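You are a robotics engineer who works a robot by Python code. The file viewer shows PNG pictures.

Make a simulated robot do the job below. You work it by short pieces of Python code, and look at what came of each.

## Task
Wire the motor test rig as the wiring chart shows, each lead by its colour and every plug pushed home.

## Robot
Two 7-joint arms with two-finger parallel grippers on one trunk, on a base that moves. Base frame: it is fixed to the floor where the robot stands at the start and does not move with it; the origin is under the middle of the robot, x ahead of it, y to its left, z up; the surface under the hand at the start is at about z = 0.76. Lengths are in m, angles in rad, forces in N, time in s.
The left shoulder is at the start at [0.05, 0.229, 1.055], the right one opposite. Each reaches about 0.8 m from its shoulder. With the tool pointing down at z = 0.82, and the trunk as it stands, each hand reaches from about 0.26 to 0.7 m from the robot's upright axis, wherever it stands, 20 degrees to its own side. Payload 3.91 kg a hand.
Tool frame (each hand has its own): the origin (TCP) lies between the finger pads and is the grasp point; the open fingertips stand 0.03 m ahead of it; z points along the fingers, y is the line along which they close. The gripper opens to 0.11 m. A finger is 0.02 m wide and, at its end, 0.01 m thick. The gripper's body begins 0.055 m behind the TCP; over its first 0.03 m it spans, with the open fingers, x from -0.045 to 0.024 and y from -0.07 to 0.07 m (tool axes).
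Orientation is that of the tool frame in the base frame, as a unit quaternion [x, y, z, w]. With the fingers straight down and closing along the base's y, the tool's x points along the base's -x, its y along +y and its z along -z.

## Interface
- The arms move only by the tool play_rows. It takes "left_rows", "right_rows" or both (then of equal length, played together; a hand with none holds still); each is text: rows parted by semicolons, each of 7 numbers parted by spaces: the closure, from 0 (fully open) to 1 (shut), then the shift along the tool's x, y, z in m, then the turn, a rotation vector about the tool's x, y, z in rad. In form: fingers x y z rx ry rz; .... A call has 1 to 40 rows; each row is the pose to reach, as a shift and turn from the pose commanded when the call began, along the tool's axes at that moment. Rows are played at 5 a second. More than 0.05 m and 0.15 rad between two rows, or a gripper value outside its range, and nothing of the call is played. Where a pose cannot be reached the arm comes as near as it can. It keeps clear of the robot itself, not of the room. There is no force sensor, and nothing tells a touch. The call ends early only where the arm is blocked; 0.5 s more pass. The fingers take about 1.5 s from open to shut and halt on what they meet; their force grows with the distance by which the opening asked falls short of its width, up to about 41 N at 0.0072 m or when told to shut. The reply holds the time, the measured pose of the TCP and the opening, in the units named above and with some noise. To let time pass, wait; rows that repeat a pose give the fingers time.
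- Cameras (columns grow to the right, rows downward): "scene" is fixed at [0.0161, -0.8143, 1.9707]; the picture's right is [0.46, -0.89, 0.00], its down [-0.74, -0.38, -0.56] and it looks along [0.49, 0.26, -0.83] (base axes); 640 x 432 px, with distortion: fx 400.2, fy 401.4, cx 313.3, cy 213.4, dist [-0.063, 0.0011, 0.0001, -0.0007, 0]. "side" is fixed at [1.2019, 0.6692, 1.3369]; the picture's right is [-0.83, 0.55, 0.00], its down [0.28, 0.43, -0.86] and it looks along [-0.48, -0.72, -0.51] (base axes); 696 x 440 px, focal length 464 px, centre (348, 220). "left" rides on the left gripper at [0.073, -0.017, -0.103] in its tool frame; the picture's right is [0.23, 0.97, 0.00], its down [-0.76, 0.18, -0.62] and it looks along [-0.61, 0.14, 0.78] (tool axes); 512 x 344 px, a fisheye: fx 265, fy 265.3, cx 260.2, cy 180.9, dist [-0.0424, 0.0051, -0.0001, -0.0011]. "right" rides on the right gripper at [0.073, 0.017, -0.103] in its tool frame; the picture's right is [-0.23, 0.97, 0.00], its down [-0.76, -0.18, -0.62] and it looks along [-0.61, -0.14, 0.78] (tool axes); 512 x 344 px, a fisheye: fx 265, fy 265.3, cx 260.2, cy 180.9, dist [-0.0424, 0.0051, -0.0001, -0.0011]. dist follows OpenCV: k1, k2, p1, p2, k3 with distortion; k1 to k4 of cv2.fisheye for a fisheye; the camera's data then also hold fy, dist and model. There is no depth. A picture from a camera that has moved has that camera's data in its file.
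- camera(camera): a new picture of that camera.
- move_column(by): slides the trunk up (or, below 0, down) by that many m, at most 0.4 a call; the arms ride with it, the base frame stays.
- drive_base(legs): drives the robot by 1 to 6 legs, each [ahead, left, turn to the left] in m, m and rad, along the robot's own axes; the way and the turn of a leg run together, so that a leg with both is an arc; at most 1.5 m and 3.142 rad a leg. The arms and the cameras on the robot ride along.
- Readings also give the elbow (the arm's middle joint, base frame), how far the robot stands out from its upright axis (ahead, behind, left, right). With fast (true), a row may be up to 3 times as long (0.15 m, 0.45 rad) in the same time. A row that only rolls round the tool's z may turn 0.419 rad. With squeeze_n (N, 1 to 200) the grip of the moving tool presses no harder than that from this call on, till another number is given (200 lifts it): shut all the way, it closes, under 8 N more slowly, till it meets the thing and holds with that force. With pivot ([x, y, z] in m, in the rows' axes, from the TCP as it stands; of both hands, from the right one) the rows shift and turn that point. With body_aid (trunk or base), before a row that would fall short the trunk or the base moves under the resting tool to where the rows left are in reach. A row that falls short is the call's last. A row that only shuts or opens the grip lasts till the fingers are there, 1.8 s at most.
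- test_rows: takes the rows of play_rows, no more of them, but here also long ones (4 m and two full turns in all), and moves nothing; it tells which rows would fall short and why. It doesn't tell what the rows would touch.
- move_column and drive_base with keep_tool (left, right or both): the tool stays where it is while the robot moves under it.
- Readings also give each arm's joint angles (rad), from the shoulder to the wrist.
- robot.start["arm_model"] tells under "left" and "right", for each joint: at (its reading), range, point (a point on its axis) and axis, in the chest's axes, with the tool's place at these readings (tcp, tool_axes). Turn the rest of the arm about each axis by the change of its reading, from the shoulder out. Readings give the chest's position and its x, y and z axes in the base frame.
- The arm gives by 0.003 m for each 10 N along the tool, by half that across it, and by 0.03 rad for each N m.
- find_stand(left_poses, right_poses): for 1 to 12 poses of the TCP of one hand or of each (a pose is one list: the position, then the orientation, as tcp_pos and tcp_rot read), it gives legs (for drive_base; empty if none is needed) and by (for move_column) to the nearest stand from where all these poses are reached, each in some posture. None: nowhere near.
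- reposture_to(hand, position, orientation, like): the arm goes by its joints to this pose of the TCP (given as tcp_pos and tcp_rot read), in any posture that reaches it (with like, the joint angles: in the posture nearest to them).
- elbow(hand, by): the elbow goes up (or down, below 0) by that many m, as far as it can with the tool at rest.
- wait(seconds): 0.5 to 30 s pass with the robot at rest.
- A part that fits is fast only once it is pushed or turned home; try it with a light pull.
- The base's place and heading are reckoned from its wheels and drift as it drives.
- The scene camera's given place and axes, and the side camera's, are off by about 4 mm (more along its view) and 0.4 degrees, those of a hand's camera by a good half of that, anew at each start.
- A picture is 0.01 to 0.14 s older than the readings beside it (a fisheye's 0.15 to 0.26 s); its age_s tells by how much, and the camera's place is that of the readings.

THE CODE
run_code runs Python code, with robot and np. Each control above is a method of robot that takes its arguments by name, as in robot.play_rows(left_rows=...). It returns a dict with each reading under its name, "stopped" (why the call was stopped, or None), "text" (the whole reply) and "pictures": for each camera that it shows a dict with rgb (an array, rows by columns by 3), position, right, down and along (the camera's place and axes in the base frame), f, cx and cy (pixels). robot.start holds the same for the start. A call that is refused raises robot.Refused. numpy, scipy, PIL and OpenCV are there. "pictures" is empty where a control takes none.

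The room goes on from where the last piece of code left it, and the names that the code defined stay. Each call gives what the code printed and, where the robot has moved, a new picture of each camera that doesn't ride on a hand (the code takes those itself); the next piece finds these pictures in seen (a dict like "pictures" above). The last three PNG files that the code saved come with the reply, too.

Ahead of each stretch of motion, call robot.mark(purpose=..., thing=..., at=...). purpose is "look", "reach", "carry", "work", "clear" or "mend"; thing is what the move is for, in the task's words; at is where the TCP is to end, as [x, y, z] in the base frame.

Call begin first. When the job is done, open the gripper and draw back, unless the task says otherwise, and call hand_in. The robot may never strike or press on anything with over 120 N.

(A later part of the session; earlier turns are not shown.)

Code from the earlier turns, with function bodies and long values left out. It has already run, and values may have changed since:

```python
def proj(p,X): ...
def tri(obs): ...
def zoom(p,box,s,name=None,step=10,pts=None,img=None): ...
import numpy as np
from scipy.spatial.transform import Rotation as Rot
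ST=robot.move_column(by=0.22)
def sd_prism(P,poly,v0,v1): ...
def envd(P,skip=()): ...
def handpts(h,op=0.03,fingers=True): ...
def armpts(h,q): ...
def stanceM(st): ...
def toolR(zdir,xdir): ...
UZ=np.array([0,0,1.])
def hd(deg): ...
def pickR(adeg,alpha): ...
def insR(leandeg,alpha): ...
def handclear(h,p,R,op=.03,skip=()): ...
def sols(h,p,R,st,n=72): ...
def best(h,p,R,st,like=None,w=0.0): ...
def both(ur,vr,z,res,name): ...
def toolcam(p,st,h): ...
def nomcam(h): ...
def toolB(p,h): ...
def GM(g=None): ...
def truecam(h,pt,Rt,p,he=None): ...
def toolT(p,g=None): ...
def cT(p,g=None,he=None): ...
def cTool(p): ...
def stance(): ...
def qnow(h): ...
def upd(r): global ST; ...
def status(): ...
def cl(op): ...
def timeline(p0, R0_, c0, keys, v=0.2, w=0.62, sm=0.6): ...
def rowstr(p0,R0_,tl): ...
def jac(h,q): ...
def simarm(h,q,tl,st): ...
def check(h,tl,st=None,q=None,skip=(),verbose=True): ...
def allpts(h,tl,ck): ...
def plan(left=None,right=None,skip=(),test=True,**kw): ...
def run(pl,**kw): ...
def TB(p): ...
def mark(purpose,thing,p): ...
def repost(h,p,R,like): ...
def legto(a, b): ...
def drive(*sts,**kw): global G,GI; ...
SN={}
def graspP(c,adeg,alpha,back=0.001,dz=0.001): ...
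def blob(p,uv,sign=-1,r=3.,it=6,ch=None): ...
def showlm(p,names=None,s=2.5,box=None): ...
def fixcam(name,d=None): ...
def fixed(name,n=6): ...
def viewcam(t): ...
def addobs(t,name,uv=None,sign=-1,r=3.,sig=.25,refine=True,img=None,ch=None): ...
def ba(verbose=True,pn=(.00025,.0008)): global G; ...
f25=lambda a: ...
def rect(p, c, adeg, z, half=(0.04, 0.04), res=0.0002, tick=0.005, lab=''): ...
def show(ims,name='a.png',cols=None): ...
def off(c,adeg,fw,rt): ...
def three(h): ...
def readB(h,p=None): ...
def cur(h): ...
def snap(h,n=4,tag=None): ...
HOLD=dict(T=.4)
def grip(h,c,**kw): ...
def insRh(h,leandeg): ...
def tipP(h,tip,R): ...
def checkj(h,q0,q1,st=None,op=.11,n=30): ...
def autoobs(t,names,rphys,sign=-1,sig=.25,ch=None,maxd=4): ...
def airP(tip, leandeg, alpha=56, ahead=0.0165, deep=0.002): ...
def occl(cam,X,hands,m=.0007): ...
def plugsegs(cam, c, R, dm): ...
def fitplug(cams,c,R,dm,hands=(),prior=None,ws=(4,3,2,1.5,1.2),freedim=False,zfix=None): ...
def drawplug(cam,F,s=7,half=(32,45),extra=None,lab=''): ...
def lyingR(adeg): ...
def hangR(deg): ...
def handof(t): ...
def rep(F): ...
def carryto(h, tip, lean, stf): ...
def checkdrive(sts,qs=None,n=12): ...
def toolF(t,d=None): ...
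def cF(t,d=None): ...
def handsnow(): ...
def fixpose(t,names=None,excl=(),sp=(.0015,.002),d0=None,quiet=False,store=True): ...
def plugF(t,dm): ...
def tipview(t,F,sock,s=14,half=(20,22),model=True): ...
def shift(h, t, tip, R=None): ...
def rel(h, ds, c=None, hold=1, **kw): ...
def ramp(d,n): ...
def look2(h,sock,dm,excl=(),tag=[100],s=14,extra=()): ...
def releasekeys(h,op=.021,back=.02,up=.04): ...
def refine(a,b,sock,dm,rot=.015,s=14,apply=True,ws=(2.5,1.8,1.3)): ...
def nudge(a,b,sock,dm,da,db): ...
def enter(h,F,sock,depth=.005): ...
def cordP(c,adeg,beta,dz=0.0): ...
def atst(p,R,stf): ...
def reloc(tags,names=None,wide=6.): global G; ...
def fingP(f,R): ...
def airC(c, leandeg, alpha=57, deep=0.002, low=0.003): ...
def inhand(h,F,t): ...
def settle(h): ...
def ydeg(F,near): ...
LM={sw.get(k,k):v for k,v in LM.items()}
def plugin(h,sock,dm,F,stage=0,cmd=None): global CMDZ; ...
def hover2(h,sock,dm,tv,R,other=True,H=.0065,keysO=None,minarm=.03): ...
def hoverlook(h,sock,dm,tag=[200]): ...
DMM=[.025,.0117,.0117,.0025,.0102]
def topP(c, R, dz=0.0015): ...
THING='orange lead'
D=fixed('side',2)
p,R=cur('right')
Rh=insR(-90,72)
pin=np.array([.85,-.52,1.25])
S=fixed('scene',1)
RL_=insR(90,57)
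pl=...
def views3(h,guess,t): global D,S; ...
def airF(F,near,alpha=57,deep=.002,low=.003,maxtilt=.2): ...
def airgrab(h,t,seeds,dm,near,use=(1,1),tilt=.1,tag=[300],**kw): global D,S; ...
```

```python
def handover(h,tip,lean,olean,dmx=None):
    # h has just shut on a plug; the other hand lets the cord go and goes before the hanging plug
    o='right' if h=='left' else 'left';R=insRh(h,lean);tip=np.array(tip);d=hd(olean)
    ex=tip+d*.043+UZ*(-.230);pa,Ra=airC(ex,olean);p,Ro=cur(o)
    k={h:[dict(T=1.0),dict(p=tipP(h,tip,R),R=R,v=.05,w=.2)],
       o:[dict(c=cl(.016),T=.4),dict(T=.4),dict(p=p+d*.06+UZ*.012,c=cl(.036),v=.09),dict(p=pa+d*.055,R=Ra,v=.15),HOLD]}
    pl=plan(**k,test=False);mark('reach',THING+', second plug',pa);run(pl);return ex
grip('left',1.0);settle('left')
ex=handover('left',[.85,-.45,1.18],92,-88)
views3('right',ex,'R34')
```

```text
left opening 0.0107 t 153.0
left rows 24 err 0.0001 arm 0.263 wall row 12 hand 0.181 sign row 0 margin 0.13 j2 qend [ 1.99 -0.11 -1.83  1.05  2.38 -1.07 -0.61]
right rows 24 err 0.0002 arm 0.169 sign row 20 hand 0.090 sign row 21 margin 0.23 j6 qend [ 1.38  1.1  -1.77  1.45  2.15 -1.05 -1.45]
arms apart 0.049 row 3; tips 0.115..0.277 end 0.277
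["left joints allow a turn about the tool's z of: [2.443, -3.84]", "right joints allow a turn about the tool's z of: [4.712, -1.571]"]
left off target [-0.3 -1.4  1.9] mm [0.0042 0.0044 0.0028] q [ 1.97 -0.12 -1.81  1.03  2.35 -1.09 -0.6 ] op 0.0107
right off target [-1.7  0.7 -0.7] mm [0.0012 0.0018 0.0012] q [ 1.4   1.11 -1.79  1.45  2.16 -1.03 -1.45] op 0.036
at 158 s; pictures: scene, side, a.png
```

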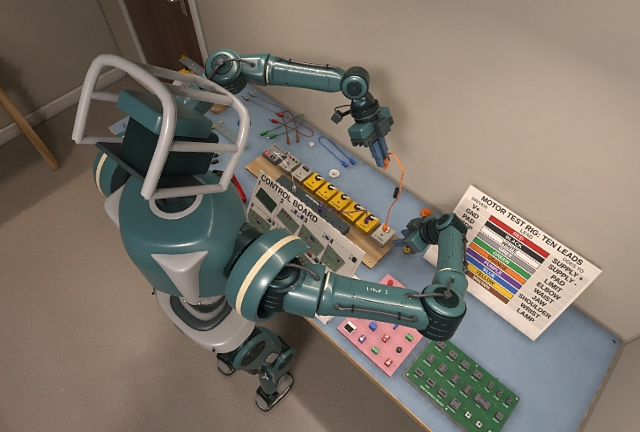

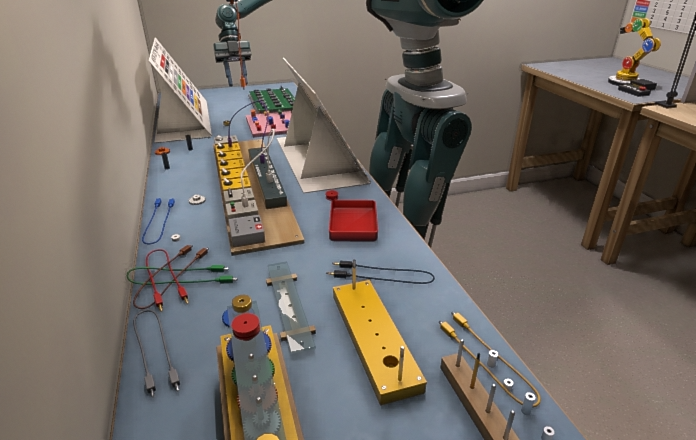

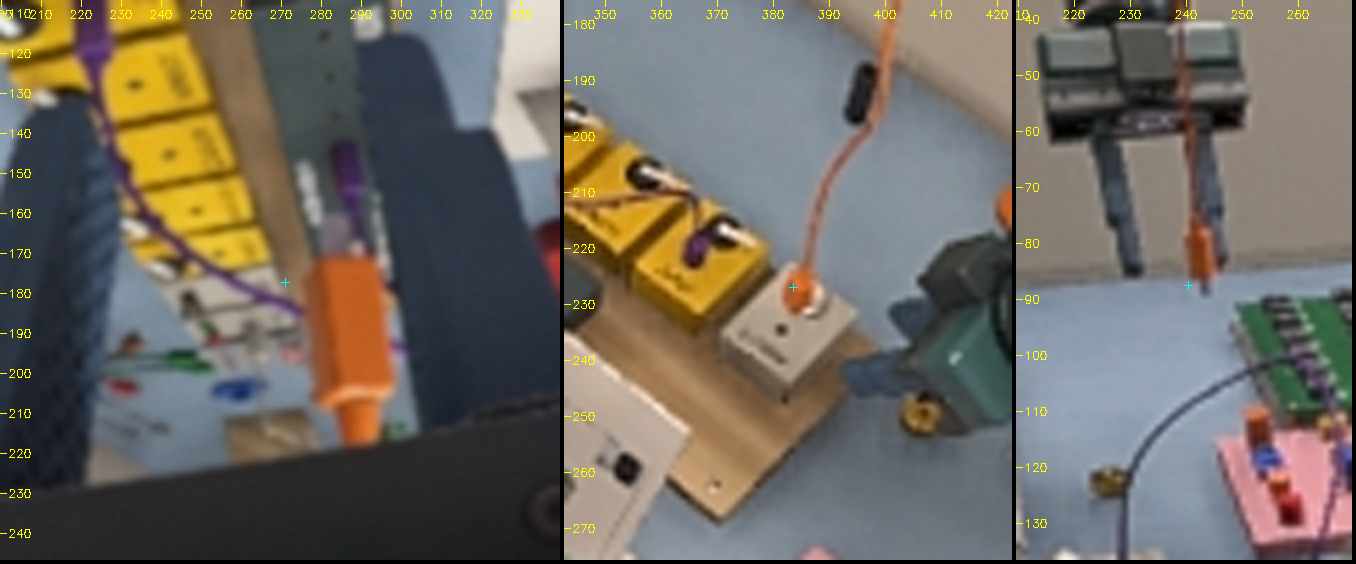

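```python
F,t=airgrab('right','R34',[(287,189),(384.7,228),(242.6,81.5)],DMM,-105,tilt=.04)
```

```text
[ 0.8415 -0.5025  0.9649] [array([-0.64,  1.12]), array([-0.01,  0.19]), array([0.08, 0.12])]
c [ 0.8415 -0.501   0.9641] tip [ 0.8406 -0.5006  0.9415] ax [-0.043  0.021 -0.999] y [-0.303 -0.953 -0.007] sd [0.08 0.32 0.17] [0.023 0.011 0.023] dm [25.  11.7 11.7  2.5 10.2] rms 0.27 n 38
lean -107.6
right rows 10 err 0.0001 arm 0.115 sign row 7 hand 0.043 sign row 6 margin 0.69 j3 qend [ 1.48  1.18 -1.88  1.77  1.9  -0.75 -0.82]
arms apart 0.142 row 7; tips 0.250..0.278 end 0.250
["right joints allow a turn about the tool's z of: [4.014, -2.094]"]
right off target [ 0.8 -1.6 -0.9] mm [ 0.006  -0.0017 -0.0026] q [ 1.45  1.19 -1.84  1.77  1.89 -0.75 -0.82] op 0.0281
c [ 0.8418 -0.5019  0.963 ] tip [ 0.841  -0.5017  0.9404] ax [-0.034  0.008 -0.999] y [-0.404 -0.915  0.006] sd [0.19 0.44 0.28] [0.017 0.006 0.018] dm [25.  11.7 11.7  2.5 10.2] rms 0.23 n 28
right TIP [0.0084 0.0016 0.0471] AX [0.552 0.034 0.833] centre [-0.0041  0.0008  0.0282]
want centre [-0.0039 -0.      0.0277]
at 160 s; pictures: scene, side, a.png
```

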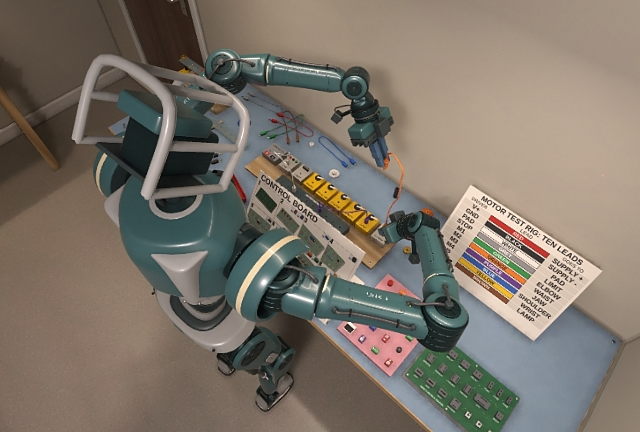

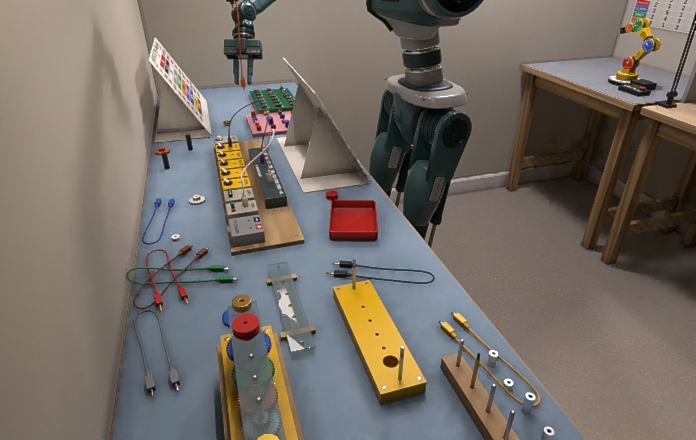

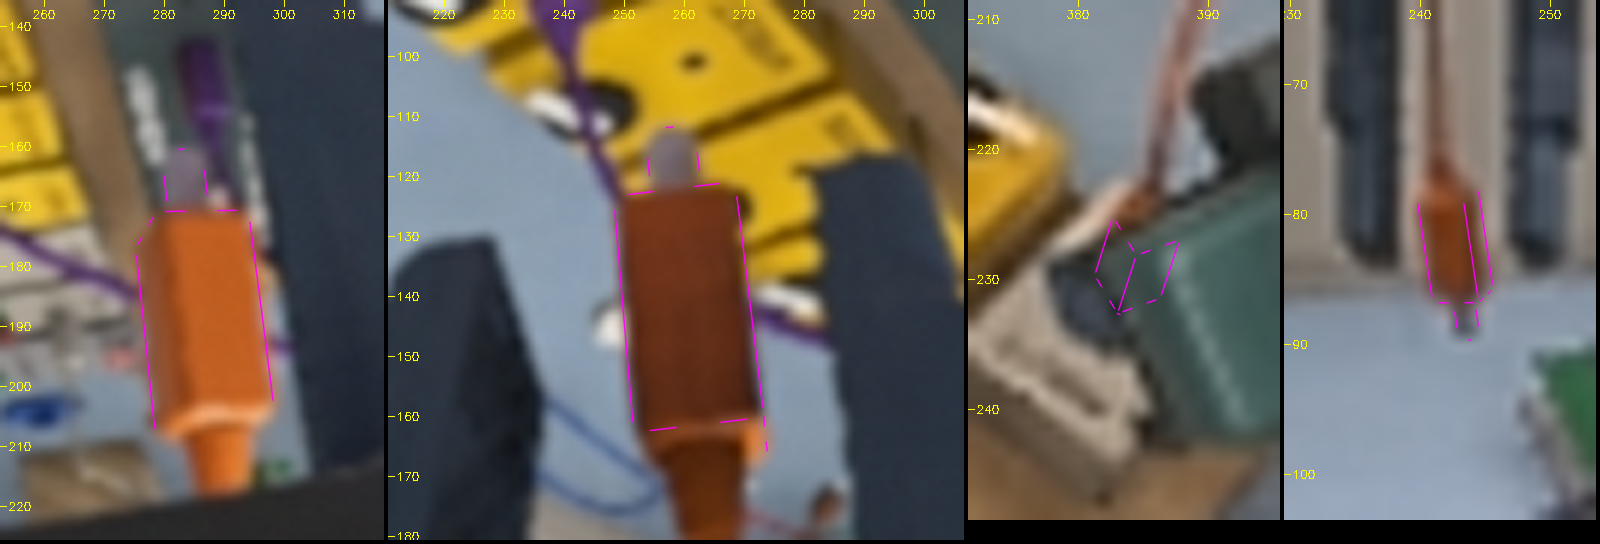

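```python
import inspect
import linecache
for i in list(range(64,72))+list(range(76,88)):
    L=linecache.getlines('code%d'%i)
    s=''.join(L)
    # strip defs
    import re
    out=[];ind=False
    for l in L:
        if l.startswith('def '): ind=True;continue
        if ind and l.startswith(' '): continue
        ind=False;out.append(l)
    print('##',i,''.join(out)[:700])
status()
```

```text
## 64 
grip('left',1.0);settle('left');snap('left',3,'L20')
print('tip px pred',proj(cTool('L20'),TIP['left']))
RL_=insRh('left',92);tipL=np.array([.86,-.305,1.19]);RRp=insR(-88,57)
exp2=tipL+np.array([0,-.047,-.256+.023])
pa,Ra=airC(exp2,-88)
pl=plan(left=[dict(p=tipP('left',tipL,RL_),R=RL_,v=.07)],
        right=[dict(p=fingP([.855,-.39,1.22],insR(-90,66)),R=insR(-90,66),v=.1),dict(p=fingP([.86,-.375,1.135],RRp),R=RRp,v=.08),dict(T=.3),dict(c=cl(.02),T=.5),dict(T=.3),dict(p=fingP([.86,-.43,1.13],RRp),c=cl(.036),v=.1),dict(p=pa+hd(-88)*.055,v=.14),HOLD],test=False)
mark('reach','purple lead, second plug',pa);run(pl)
snap('right',1,'R21');snap('left',1,'L21');S=fixed('scene',1);D=fixed('side',1)
s
## 65 
X,e=tri([(cT('R21'),(275.3,183)),(S,(349,196.3)),(D,(244.2,97.7))]);print(X,e)
F=fitplug([cT('R21'),S,D],X,hangR(-88),DMM,[handof('R21')],prior=[.003,.003,.003,.05,.05,.3],ws=(3,2,1.5,1.2));rep(F);im0=drawplug(cT('R21'),F)
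ld=ydeg(F,-88);print('lean',ld);X=F['c'].copy()
pa,Ra=airC(X,ld)
pl=plan(right=[dict(p=pa+hd(ld)*.02,R=Ra,v=.08),dict(p=pa,v=.05,c=cl(.028)),HOLD],test=False);run(pl)
snap('right',2,'R22');S=fixed('scene',2);D=fixed('side',2)
F=fitplug([cT('R22'),S,D],X,F['R'],DMM,[handof('R22')],prior=[.002,.002,.002,.03,.03,.15],ws=(3,2,1.5,1.2));rep(F)
inhand('right',F,'R22');print('want centre',Ra.T@(X-pa))
show([im0,drawplug(cT('R22'),F,half=(50,45)),drawplug(D,F,14,(12,20))])

## 66 
grip('right',1.0);settle('right')
mark('carry','purple lead',tipP('right',LM['jaw'],insRh('right',-95)))
upd(robot.elbow(hand='left',by=0.17));print(qnow('left'))
RL_=insRh('left',68);RR_=insRh('right',-95)
pl=plan(left=[dict(p=tipP('left',LM['M3']+[0.01,-.02,.22],RL_),R=RL_,v=.16),dict(p=tipP('left',LM['M3']+UZ*.045,RL_),v=.14),HOLD],
        right=[dict(T=.6),dict(p=tipP('right',LM['jaw']+UZ*.05,RR_),R=RR_,v=.08),dict(p=tipP('right',LM['jaw']+UZ*.007,RR_),v=.05),HOLD],test=False,skip=('knobs',))
for h,n,R_ in(('left','M3',RL_),('right','jaw',RR_)): check(h,[(tipP(h,LM[n]-UZ*.012,R_),R_,1)],q=pl[h]['ck']['Q'][-1],skip=('knobs',))
show([ortho(cT('R21'),(.80,.96),(-.36,-.16),.802,.0002,0)],'
## 67 
sw={'wrist':'waist','waist':'wrist'}
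LM={sw.get(k,k):v for k,v in LM.items()};OBS={(t,sw.get(n,n)):v for (t,n),v in OBS.items()}
MN=['sup+','sup-','pad','limit','waist','shoulder','elbow','wrist','jaw','lamp']
SAMEZ=[MN[2:],MN[:2],DN,['yh%d'%i for i in range(5)]+['ys%d'%i for i in range(4)],['scL','scR']];EVEN=[DN,MN[4:9]]
for t in SN: SN[t].pop('ob',None)
a1=ortho(cF('R104'),(.875,.96),(-.235,-.04),.802,.0002,0);a2=ortho(cT('R13'),(.875,.96),(-.50,-.10),.802,.0003,0);a3=ortho(cT('L16'),(.875,.96),(-.50,-.23),.802,.0003,0)
# chart, rectified
src=np.float32([[469.7,184.6],[601.5,270.5],[533.3,340.5],[422.7,257]]);Hm=cv2.getPerspectiveTransform(src,np.float32([[0,0],[900,0],[900,620],[0,620]]
## 68 
run(pl)
a,b,F=look2('right','jaw',DMM)
F=refine(a,b,'jaw',DMM);status()
show([showlm(cF(a),MN+DN,2),showlm(cF(b),MN+DN,2)],'b.png',1)

## 69 
F=nudge(a,b,'jaw',DMM,(0,0),(0.1,1.8))
show([tipview(a,F,'jaw',12,(18,20)),tipview(b,F,'jaw',12,(18,20))])

## 70 
THING='purple lead'
F['tip']=F['tip']+[-.0003,0,0]
a,b,F,ok=plugin('right','jaw',DMM,F)

## 71 
a,b,F=hover2('left','M3',DMM,b,RL_)

## 76 
mark('reach',THING,po);run(pl)
snap('right',4,'R30');snap('left',4,'L30');S=fixed('scene',2);D=fixed('side',2)
F=fitplug([cT('R30')],np.r_[O2,.766],lyingR(AO),DMM,[handof('R30')],prior=[.006,.006,.0005,.01,.2,.01],ws=(5,3,2,1.5));rep(F)
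show([drawplug(cT('R30'),F,5,(60,55)),rect(cT('R30'),O2,AO,.766,(.05,.05),.0002)],'a.png')
show([zoom(SN['L30'],(60,0,450,215),2.4,None,50),zoom(D,(195,90,305,240),3.6,None,20)],'b.png')

## 77 
O2=off(O2,AO,-4.5,-.2);cO=off(O2,AO,-120,0)
show([rect(cT('R30'),cO,AO,.762,(.12,.05),.0004),rect(Sx,cO,AO,.762,(.12,.05),.0004)],'a.png')
pR,RR=cur('right');st=stance()
for dz in(-.08,-.11,-.14):
  for be in(30,38):
    pc,Rc=cordP(cO,AO-180,be);s2=(*st[:3],st[3]+dz)
    q1=simarm('right',qnow('right'),[(pR+UZ*(-dz)*s,RR,0) for s in np.linspace(0,1,8)],st)[-1,:7]
    print(dz,be,end=' ');check('right',timeline(pR,RR,cl(.02),[dict(p=pc+UZ*.04,R=Rc),dict(p=pc)]),s2,q1,skip=('table',))

## 78 
cO=off(cO,AO,0,-3.5);pc,Rc=cordP(cO,AO-180,32)
mark('reach',THING,pc)
upd(robot.move_column(by=-0.09,keep_tool='both'));status()
pl=plan(right=[dict(p=pc+UZ*.025,R=Rc,c=cl(.018),v=.12),HOLD],test=False,skip=('table',));run(pl)
snap('right',4,'R31')
show([rect(cT('R31'),cO,AO,.762,(.05,.05),.0002),zoom(SN['R31'],(180,60,340,210),3.3,None,20,proj(cT('R31'),np.r_[cO,.762]))],'a.png')

## 79 
pc,Rc=cordP(off(cO,AO,0,-.8),AO-180,32,dz=-.0007)
pl=plan(right=[dict(p=pc,R=Rc,v=.04,c=cl(.015)),dict(T=.2)],test=False,skip=('table',));run(pl)
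grip('right',1.0)
assert ST['right_opening']>.0008
p,R=cur('right');Rh=insR(-90,72);pin=np.array([.85,-.52,1.25])
mark('carry',THING,fingP(pin,Rh))
pl=plan(right=[dict(p=p+UZ*.04,v=.08),dict(p=p+[.005,.05,.14],v=.14),dict(p=p+[.01,.085,.23],v=.14)],test=False,skip=('table',));run(pl)
upd(robot.move_column(by=0.09));print(ST['right_opening'])
RL_=insR(90,57)
pl=plan(right=[dict(p=fingP([.845,-.80,1.19],pickR(-98,10)),R=pickR(-98,10),v=.15),dict(p=fingP(pin,Rh),R=Rh,v=.15),HOLD],left=[dict(T=1.5),dict(p=airC(pin+[0,.045+.075,-.05],90)[0],R=RL_,v=.12
## 80 
snap('right',4,'R32');S=fixed('scene',3)
p,R=cur('right');print('corner',p+R@np.array([-.01,0,.03]))
show([zoom(SN['R32'],(190,40,330,215),4.5,None,20),zoom(S,(455,300,530,385),9,None,10)])

## 81 
p,R=cur('right');Rh=insR(-90,72);pin=np.array([.85,-.52,1.25])
mark('carry',THING,fingP(pin,Rh))
pl=plan(right=[dict(p=p+UZ*.04,v=.08),dict(p=p+[.005,.03,.14],v=.14),dict(p=p+[.01,.06,.23],v=.14)],test=False,skip=('table',));run(pl)
snap('right',1,'R33');S=fixed('scene',1)
show([zoom(SN['R33'],(150,20,370,215),3.5,None,20),zoom(S,(440,250,550,385),5,None,10)])

## 82 
upd(robot.move_column(by=0.09));print(ST['right_opening'])
RL_=insR(90,57)
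pl=plan(right=[dict(p=fingP([.845,-.78,1.19],pickR(-98,10)),R=pickR(-98,10),v=.15),dict(p=fingP(pin,Rh),R=Rh,v=.15),HOLD],left=[dict(T=1.5),dict(p=airC(pin+[0,.045+.075,-.06],90)[0],R=RL_,v=.12),HOLD],test=False,sm=1.0)
run(pl)
upd(robot.wait(seconds=1.0))
views3('left',pin+[0,.045,-.06],'L32')

## 83 
F,t=airgrab('left','L32',[(246.5,138),(387,179.7),(233.7,17)],DMM,90)

## 84 
grip('left',1.0);settle('left')
ex=handover('left',[.85,-.45,1.18],92,-88)
views3('right',ex,'R34')

## 85 
F,t=airgrab('right','R34',[(287,189),(384.7,228),(242.6,81.5)],DMM,-105,tilt=.04)

## 86 import os,glob,inspect
print(os.getcwd(), sorted(glob.glob('*.py')))
for f in sorted(glob.glob('lib*.py')):
    print('#####',f); print(open(f).read())

## 87 for f in sorted(glob.glob('lib*.py')): print(f,len(open(f).read()))
print(open('lib1.py').read()[:7500])

t 160.0 stance [ 0.3545 -0.2893  0.0774  1.2731]
left p [ 0.8491 -0.4321  1.2285] z [ 0.016 -0.51  -0.86 ] x [-0.035  0.86  -0.51 ] op 0.0107 q [ 1.97 -0.12 -1.81  1.03  2.35 -1.09 -0.6 ] armclr 0.263 wall
right p [ 0.8367 -0.5201  0.9843] z [ 0.168  0.524 -0.835] x [-0.255 -0.795 -0.55 ] op 0.0281 q [ 1.45  1.19 -1.84  1.77  1.89 -0.75 -0.82] armclr 0.114 sign
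at 160 s; pictures: none, as the robot has not moved
```

```python
grip('right',1.0);settle('right')
S=fixed('scene',3);D=fixed('side',3);snap('right',2,'R40');snap('left',2,'L40')
show([zoom(S,(250,100,450,290),4,None,20),zoom(D,(180,10,400,200),4,None,20)],'a.png')
show([zoom(SN['L40'],(0,0,512,344),1.6,None,50),zoom(SN['R40'],(0,0,512,344),1.6,None,50)],'b.png')
```

```text
right opening 0.0107 t 160.8
at 161 s; pictures: scene, side, a.png, b.png
```

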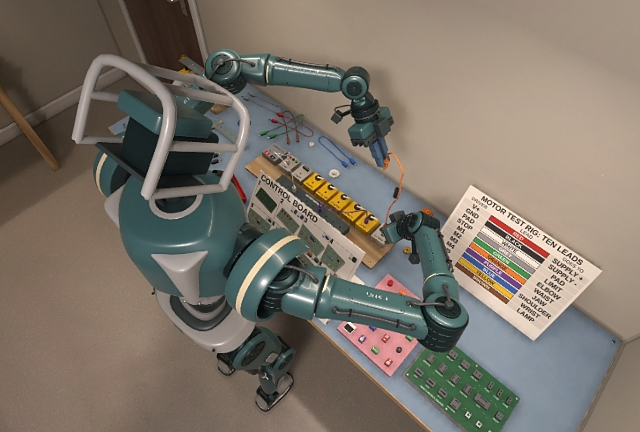

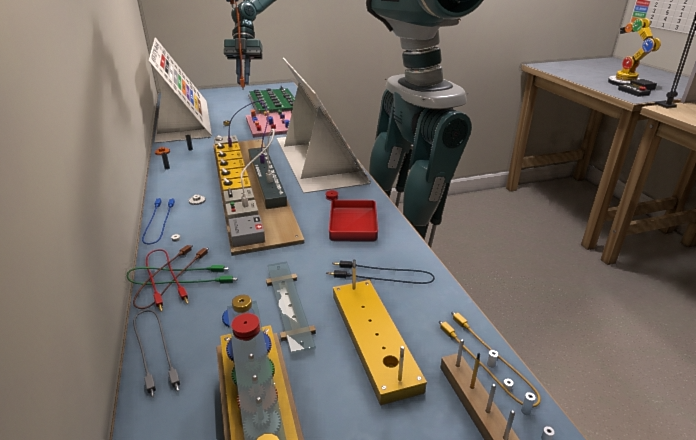

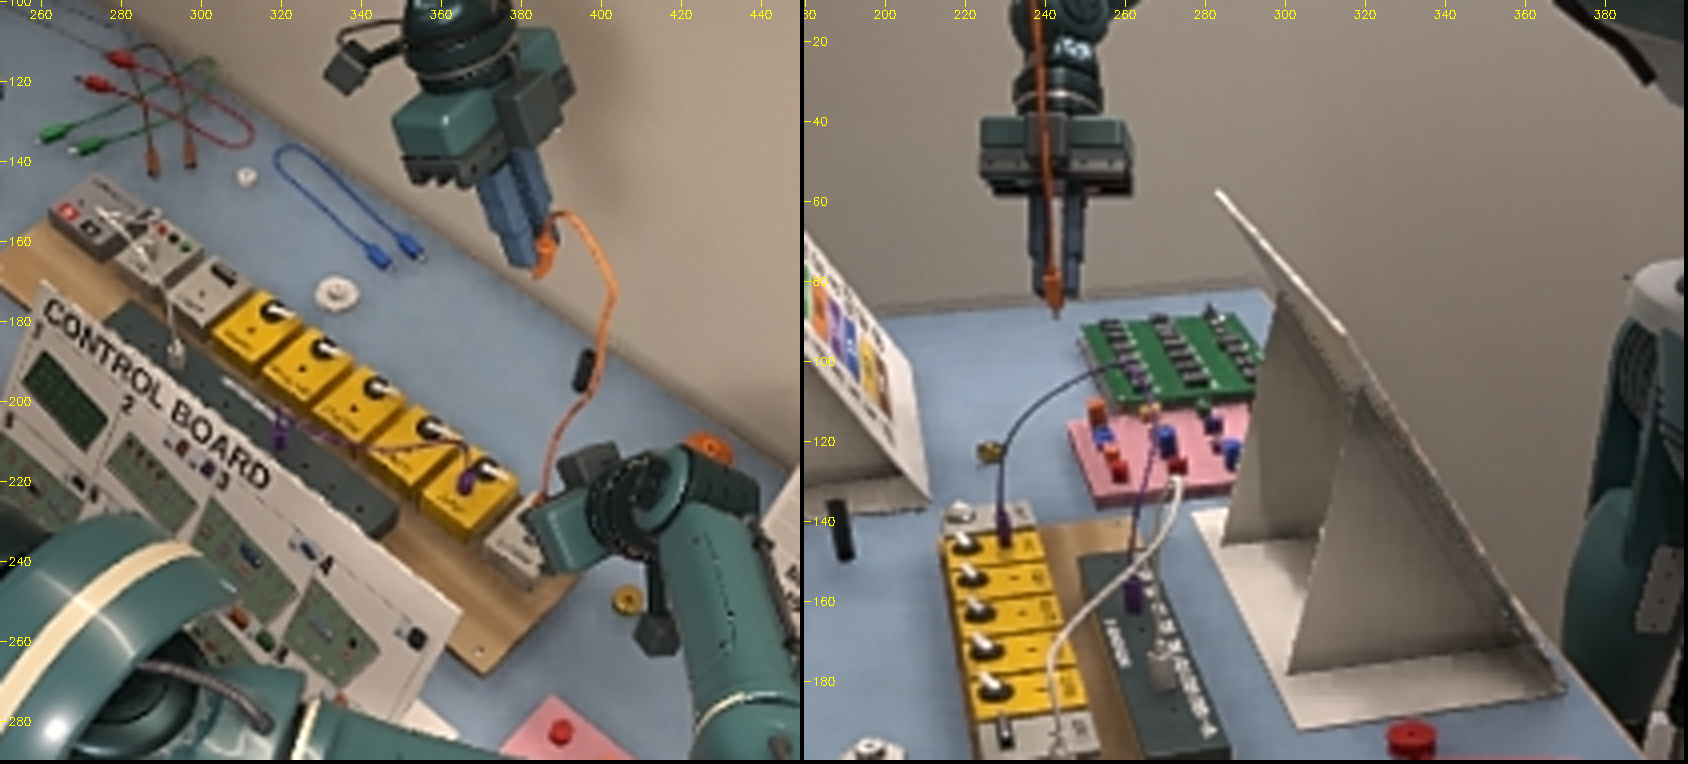

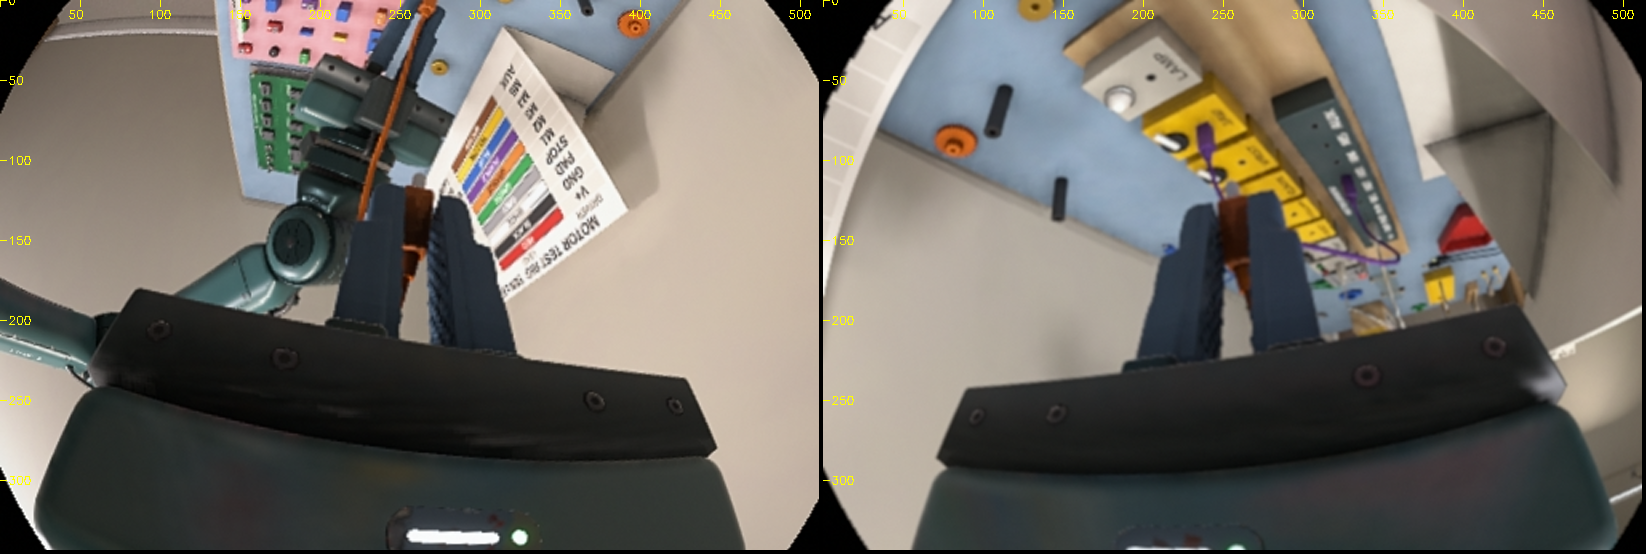

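```python
THING='orange lead'
def carrykeys(sl,ll,sr,lr,Hl,Hr,midl=None,midr=None):
    RL_=insRh('left',ll);RR_=insRh('right',lr)
    kl=(midl or [])+[dict(p=tipP('left',LM[sl]+[0,.0,.24],RL_),R=RL_,v=.15),dict(p=tipP('left',LM[sl]+UZ*(Hl+.03),RL_),v=.11),dict(p=tipP('left',LM[sl]+UZ*Hl,RL_),v=.05),HOLD]
    kr=(midr or [])+[dict(p=tipP('right',LM[sr]+[0,-.01,.23],RR_),R=RR_,v=.15),dict(p=tipP('right',LM[sr]+UZ*(Hr+.03),RR_),v=.11),dict(p=tipP('right',LM[sr]+UZ*Hr,RR_),v=.05),HOLD]
    return kl,kr,RL_,RR_
pR,RR=cur('right')
for ll,lr in((100,-70),(100,-85),(90,-90),(110,-95)):
    kl,kr,RL_,RR_=carrykeys('waist',ll,'M2',lr,.0065,.045,midl=[dict(p=cur('left')[0]+[.015,.08,.0],v=.1)],midr=[dict(p=pR+[0,.02,.10],v=.12)])
    print(ll,lr);pl=plan(left=kl,right=kr,test=False,skip=('knobs',))
```

```text
100 -70
left rows 31 err 0.0002 arm 0.116 sign row 27 hand 0.040 mods row 28 margin 0.29 j2 qend [ 1.26  0.41 -1.93  0.92  2.26 -0.78 -1.34]
right rows 31 err 0.0002 arm 0.059 sign row 25 hand 0.044 sign row 0 margin 0.64 j4 qend [ 1.22  0.26 -1.75  1.11  1.97 -0.9  -1.23]
arms apart 0.092 row 23; tips 0.112..0.250 end 0.118
100 -85
left rows 31 err 0.0002 arm 0.116 sign row 27 hand 0.040 mods row 28 margin 0.29 j2 qend [ 1.26  0.41 -1.93  0.92  2.26 -0.78 -1.34]
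right rows 31 err 0.0002 arm 0.059 sign row 25 hand 0.043 sign row 25 margin 0.64 j4 qend [ 1.25  0.33 -1.82  1.3   1.81 -0.69 -0.81]
arms apart 0.101 row 22; tips 0.113..0.250 end 0.119
90 -90
left rows 31 err 0.0002 arm 0.111 sign row 27 hand 0.040 mods row 28 margin 0.29 j2 qend [ 1.23  0.34 -1.88  0.74  2.3  -0.95 -1.57]
right rows 31 err 0.0002 arm 0.059 sign row 25 hand 0.037 sign row 25 margin 0.63 j4 qend [ 1.27  0.35 -1.85  1.35  1.73 -0.63 -0.65]
arms apart 0.105 row 22; tips 0.114..0.250 end 0.120
110 -95
left rows 31 err 0.0002 arm 0.110 sign row 27 hand 0.040 mods row 28 margin 0.29 j2 qend [ 1.29  0.46 -2.    1.06  2.2  -0.61 -1.09]
right rows 31 err 0.0002 arm 0.055 sign row 25 hand 0.032 sign row 25 margin 0.62 j4 qend [ 1.28  0.36 -1.89  1.4   1.63 -0.57 -0.46]
arms apart 0.091 row 28; tips 0.113..0.250 end 0.119
at 161 s; pictures: none, as the robot has not moved
```

```python
kl,kr,RL_,RR_=carrykeys('waist',100,'M2',-75,.0065,.045,midl=[dict(p=cur('left')[0]+[.015,.08,.0],v=.1)],midr=[dict(p=pR+[0,.02,.10],v=.12)])
kl2=kl[:2]+[dict(p=tipP('left',LM['waist']+UZ*.11,RL_),v=.13)]
kr2=kr[:2]+[dict(p=tipP('right',LM['M2']+UZ*.12,RR_),v=.13)]
pl=plan(left=kl2,right=kr2,test=False,skip=('knobs',))
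mark('carry',THING,tipP('left',LM['waist'],RL_));run(pl)
def overview(tag,nm='a.png'):
    global S,D
    S=fixed('scene',2);D=fixed('side',2);snap('right',1,'R'+tag);snap('left',1,'L'+tag)
    show([zoom(S,(240,90,420,260),3.4,None,20),zoom(D,(185,60,345,250),3.1,None,20),zoom(SN['L'+tag],(70,0,450,240),1.6,None,50),zoom(SN['R'+tag],(70,0,450,240),1.6,None,50)],nm,2)
overview('41');status()
```

```text
left rows 22 err 0.0002 arm 0.162 sign row 20 hand 0.114 sign row 21 margin 0.29 j2 qend [ 1.5   0.54 -1.98  1.2   2.22 -0.83 -1.13]
right rows 22 err 0.0000 arm 0.109 sign row 19 hand 0.044 sign row 0 margin 0.64 j4 qend [ 1.37  0.35 -1.76  1.35  1.94 -0.89 -0.97]
arms apart 0.098 row 19; tips 0.113..0.250 end 0.113
["left joints allow a turn about the tool's z of: [1.92, -4.363]", "right joints allow a turn about the tool's z of: [4.363, -2.094]"]
left off target [-0.1 -0.9 -0.3] mm [-0.0023 -0.0016  0.0006] q [ 1.5   0.53 -1.99  1.19  2.23 -0.82 -1.14] op 0.0107
right off target [2.  0.4 0.5] mm [-0.0039 -0.0021 -0.0022] q [ 1.38  0.35 -1.77  1.34  1.94 -0.88 -0.96] op 0.0108
t 165.5 stance [ 0.3557 -0.2882  0.0774  1.2747]
left p [ 0.9066 -0.121   0.9584] z [ 0.091 -0.508 -0.857] x [-0.149  0.844 -0.516] op 0.0107 q [ 1.5   0.53 -1.99  1.19  2.23 -0.82 -1.14] armclr 0.163 sign
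right p [ 0.841  -0.231   0.9667] z [-0.14   0.53  -0.836] x [ 0.215 -0.808 -0.548] op 0.0108 q [ 1.38  0.35 -1.77  1.34  1.94 -0.88 -0.96] armclr 0.111 sign
at 166 s; pictures: scene, side, a.png
```

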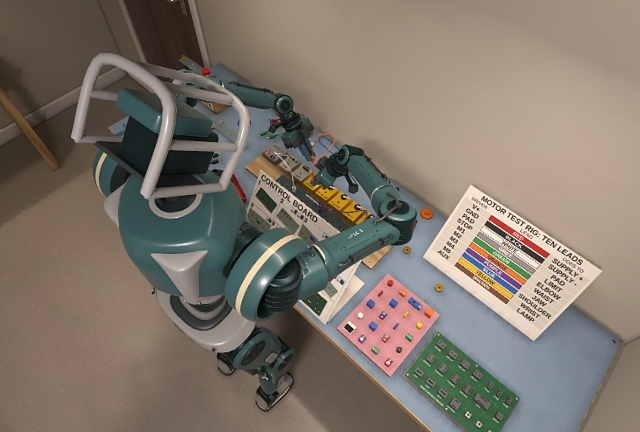

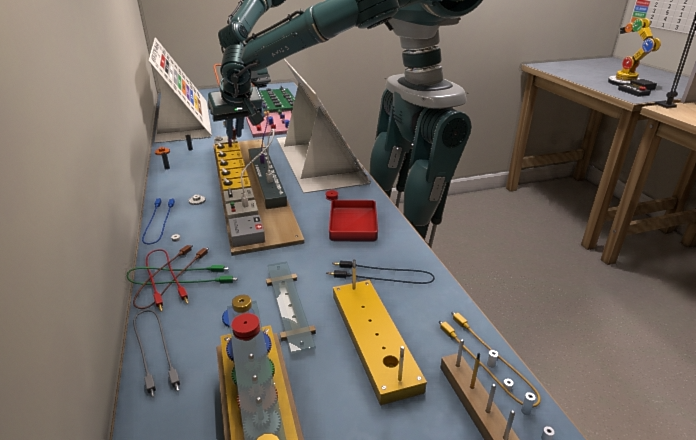

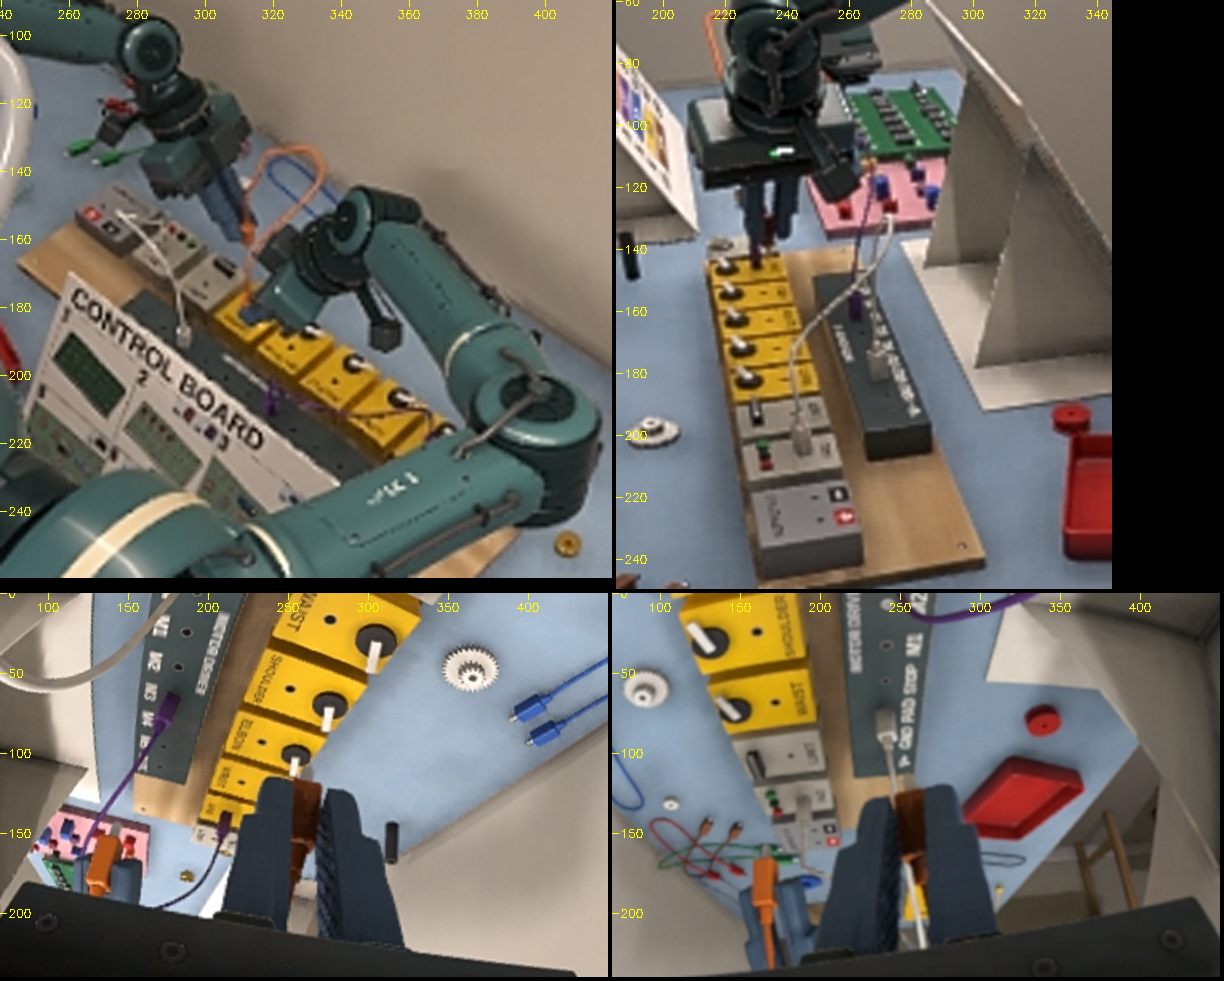

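```python
pl=plan(left=kl[2:],right=kr[2:],test=False,skip=('knobs',));run(pl)
a,b,F=hoverlook('left','waist',DMM)
overview('42','b.png')
```

```text
left rows 12 err 0.0002 arm 0.116 sign row 8 hand 0.040 mods row 9 margin 0.57 j3 qend [ 1.26  0.41 -1.94  0.92  2.27 -0.77 -1.34]
right rows 12 err 0.0002 arm 0.062 sign row 7 hand 0.052 sign row 8 margin 0.69 j2 qend [ 1.23  0.29 -1.78  1.19  1.92 -0.82 -1.09]
arms apart 0.096 row 0; tips 0.111..0.118 end 0.118
["left joints allow a turn about the tool's z of: [1.745, -4.538]", "right joints allow a turn about the tool's z of: [4.538, -1.92]"]
left off target [ 0.4  0.1 -2.3] mm [-0.0008  0.0003  0.0001] q [ 1.24  0.4  -1.92  0.9   2.26 -0.78 -1.35] op 0.0107
right off target [-2.   1.2  0.3] mm [-0.      0.0005  0.001 ] q [ 1.23  0.29 -1.78  1.19  1.92 -0.81 -1.08] op 0.0108
L202 fix [-0.6  1.3 -0.5  1.5 -0.8 -1.5] {'limit': 0.06, 'STOP': 0.48, 'M1': 1.0, 'M2': 0.06}
R202 fix [ 0.7  0.2  0.  -0.4 -0.5  0.9] {'shoulder': 0.05, 'elbow': 0.03, 'STOP': 0.07, 'M1': 0.01}
L202 socket seen - marked px [-0.42  0.35] pk 82
R202 socket seen - marked px [-0.11  0.2 ] pk 60
tip-socket mm [-0.11  1.29  3.72] ax [ 0.002 -0.002 -1.   ] arm clr [np.float64(0.115), np.float64(0.061)]
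at 168 s; pictures: scene, side, a.png, b.png
```

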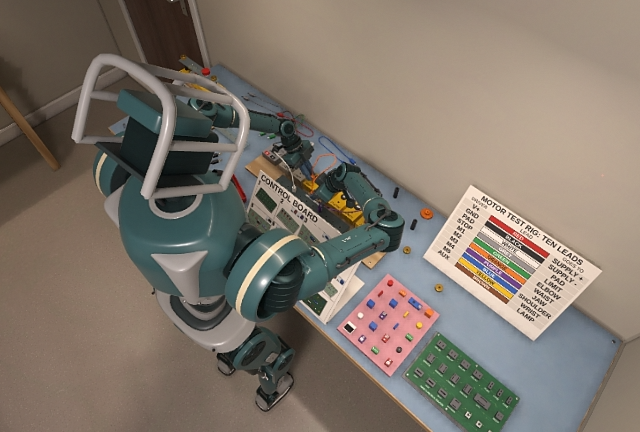

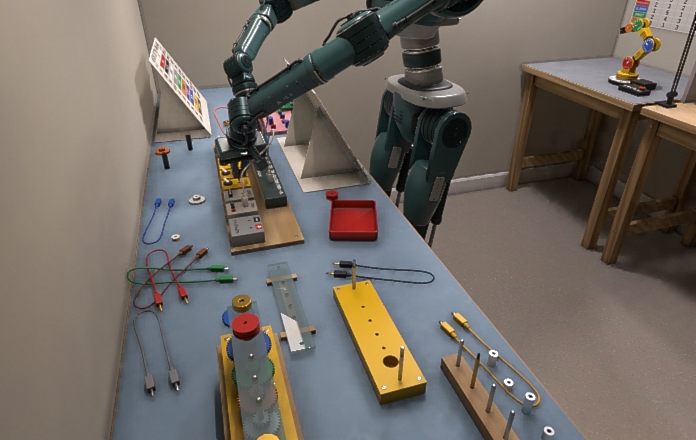

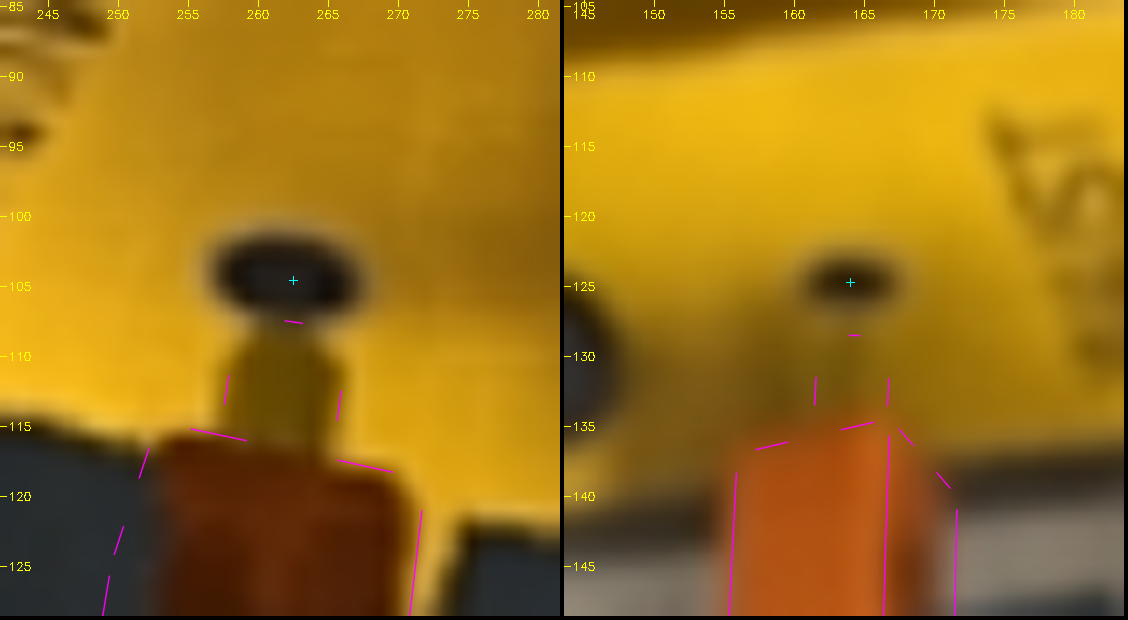

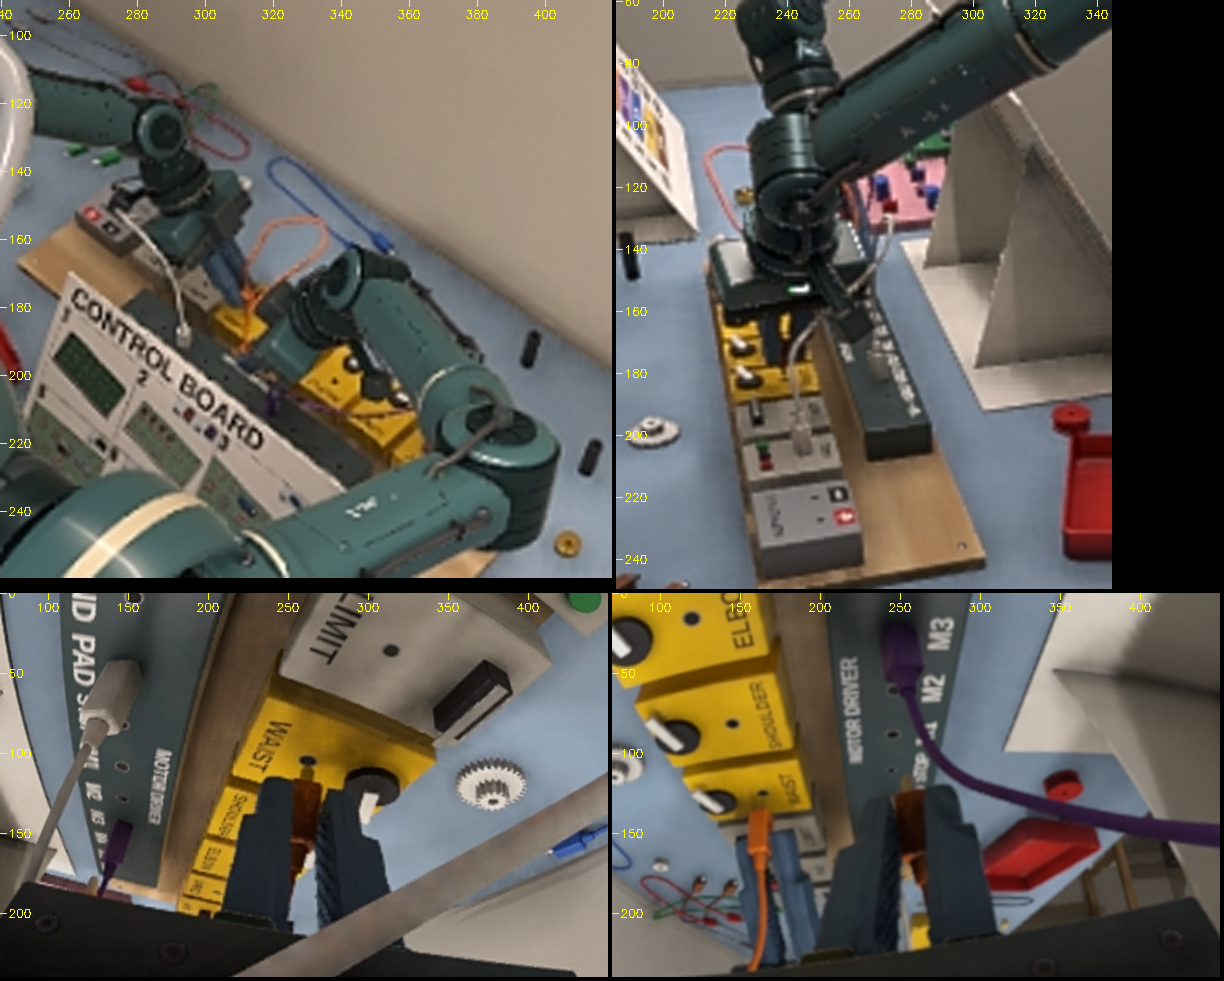

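```python
F=nudge(a,b,'waist',DMM,(-0.05,0.1),(-0.4,-0.1))
a,b,F,ok=plugin('left','waist',DMM,F)
```

```text
shift [ 0.19 -0.28 -0.05] [array([0.18, 0.14]), array([ 0.13, -0.07])] tip-socket [0.08 1.01 3.67]
left moved [ 0.3 -0.8 -8.4] asked [-0.1 -1.  -9.2] op 0.0107 t 169.5
L115 fix [-0.6  1.   0.4 -0.2  0.4  1.1] {'limit': 0.02, 'STOP': 1.21, 'M1': 0.36, 'M2': 0.02}
R115 fix [ 0.7  0.1  0.1 -0.3 -0.4  0.6] {'shoulder': 0.01, 'elbow': 0.02, 'STOP': 0.15, 'M1': 0.01}
tip-socket mm [ 0.31 -0.17 -3.82] ax [-0.001 -0.004 -1.   ]
left moved [ 0.3  1.  -6. ] asked [-0.2  0.1 -9.9] op 0.0107 t 170.8
L116 fix [-0.9  0.6  0.4  0.4  0.8 -2.4] {'limit': 0.07, 'GND': 0.55, 'STOP': 0.18, 'M1': 0.84, 'M2': 0.17}
R116 fix [ 0.4  0.7 -0.4 -0.7 -0.9  1.9] {'shoulder': 0.06, 'elbow': 0.06, 'STOP': 0.09, 'M1': 0.08}
tip-socket mm [-0.03  0.05 -9.68] ax [-0.005 -0.011 -1.   ]
left moved [ 0.  -0.4  0.3] asked [0.  0.  7.4] op 0.0107 t 171.9
L117 fix [-1.   0.5  0.2  0.3  1.1 -1. ] {'limit': 0.08, 'GND': 0.52, 'STOP': 0.25, 'M1': 1.04, 'M2': 0.08}
R117 fix [-0.6  0.5  0.1 -0.1  0.2  0.4] {'shoulder': 0.03, 'elbow': 0.02, 'STOP': 0.27, 'M1': 0.04}
tip-socket mm [-0.09  0.01 -9.78] ax [-0.007 -0.001 -1.   ]
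HOLDS
at 172 s; pictures: scene, side, a.png
```

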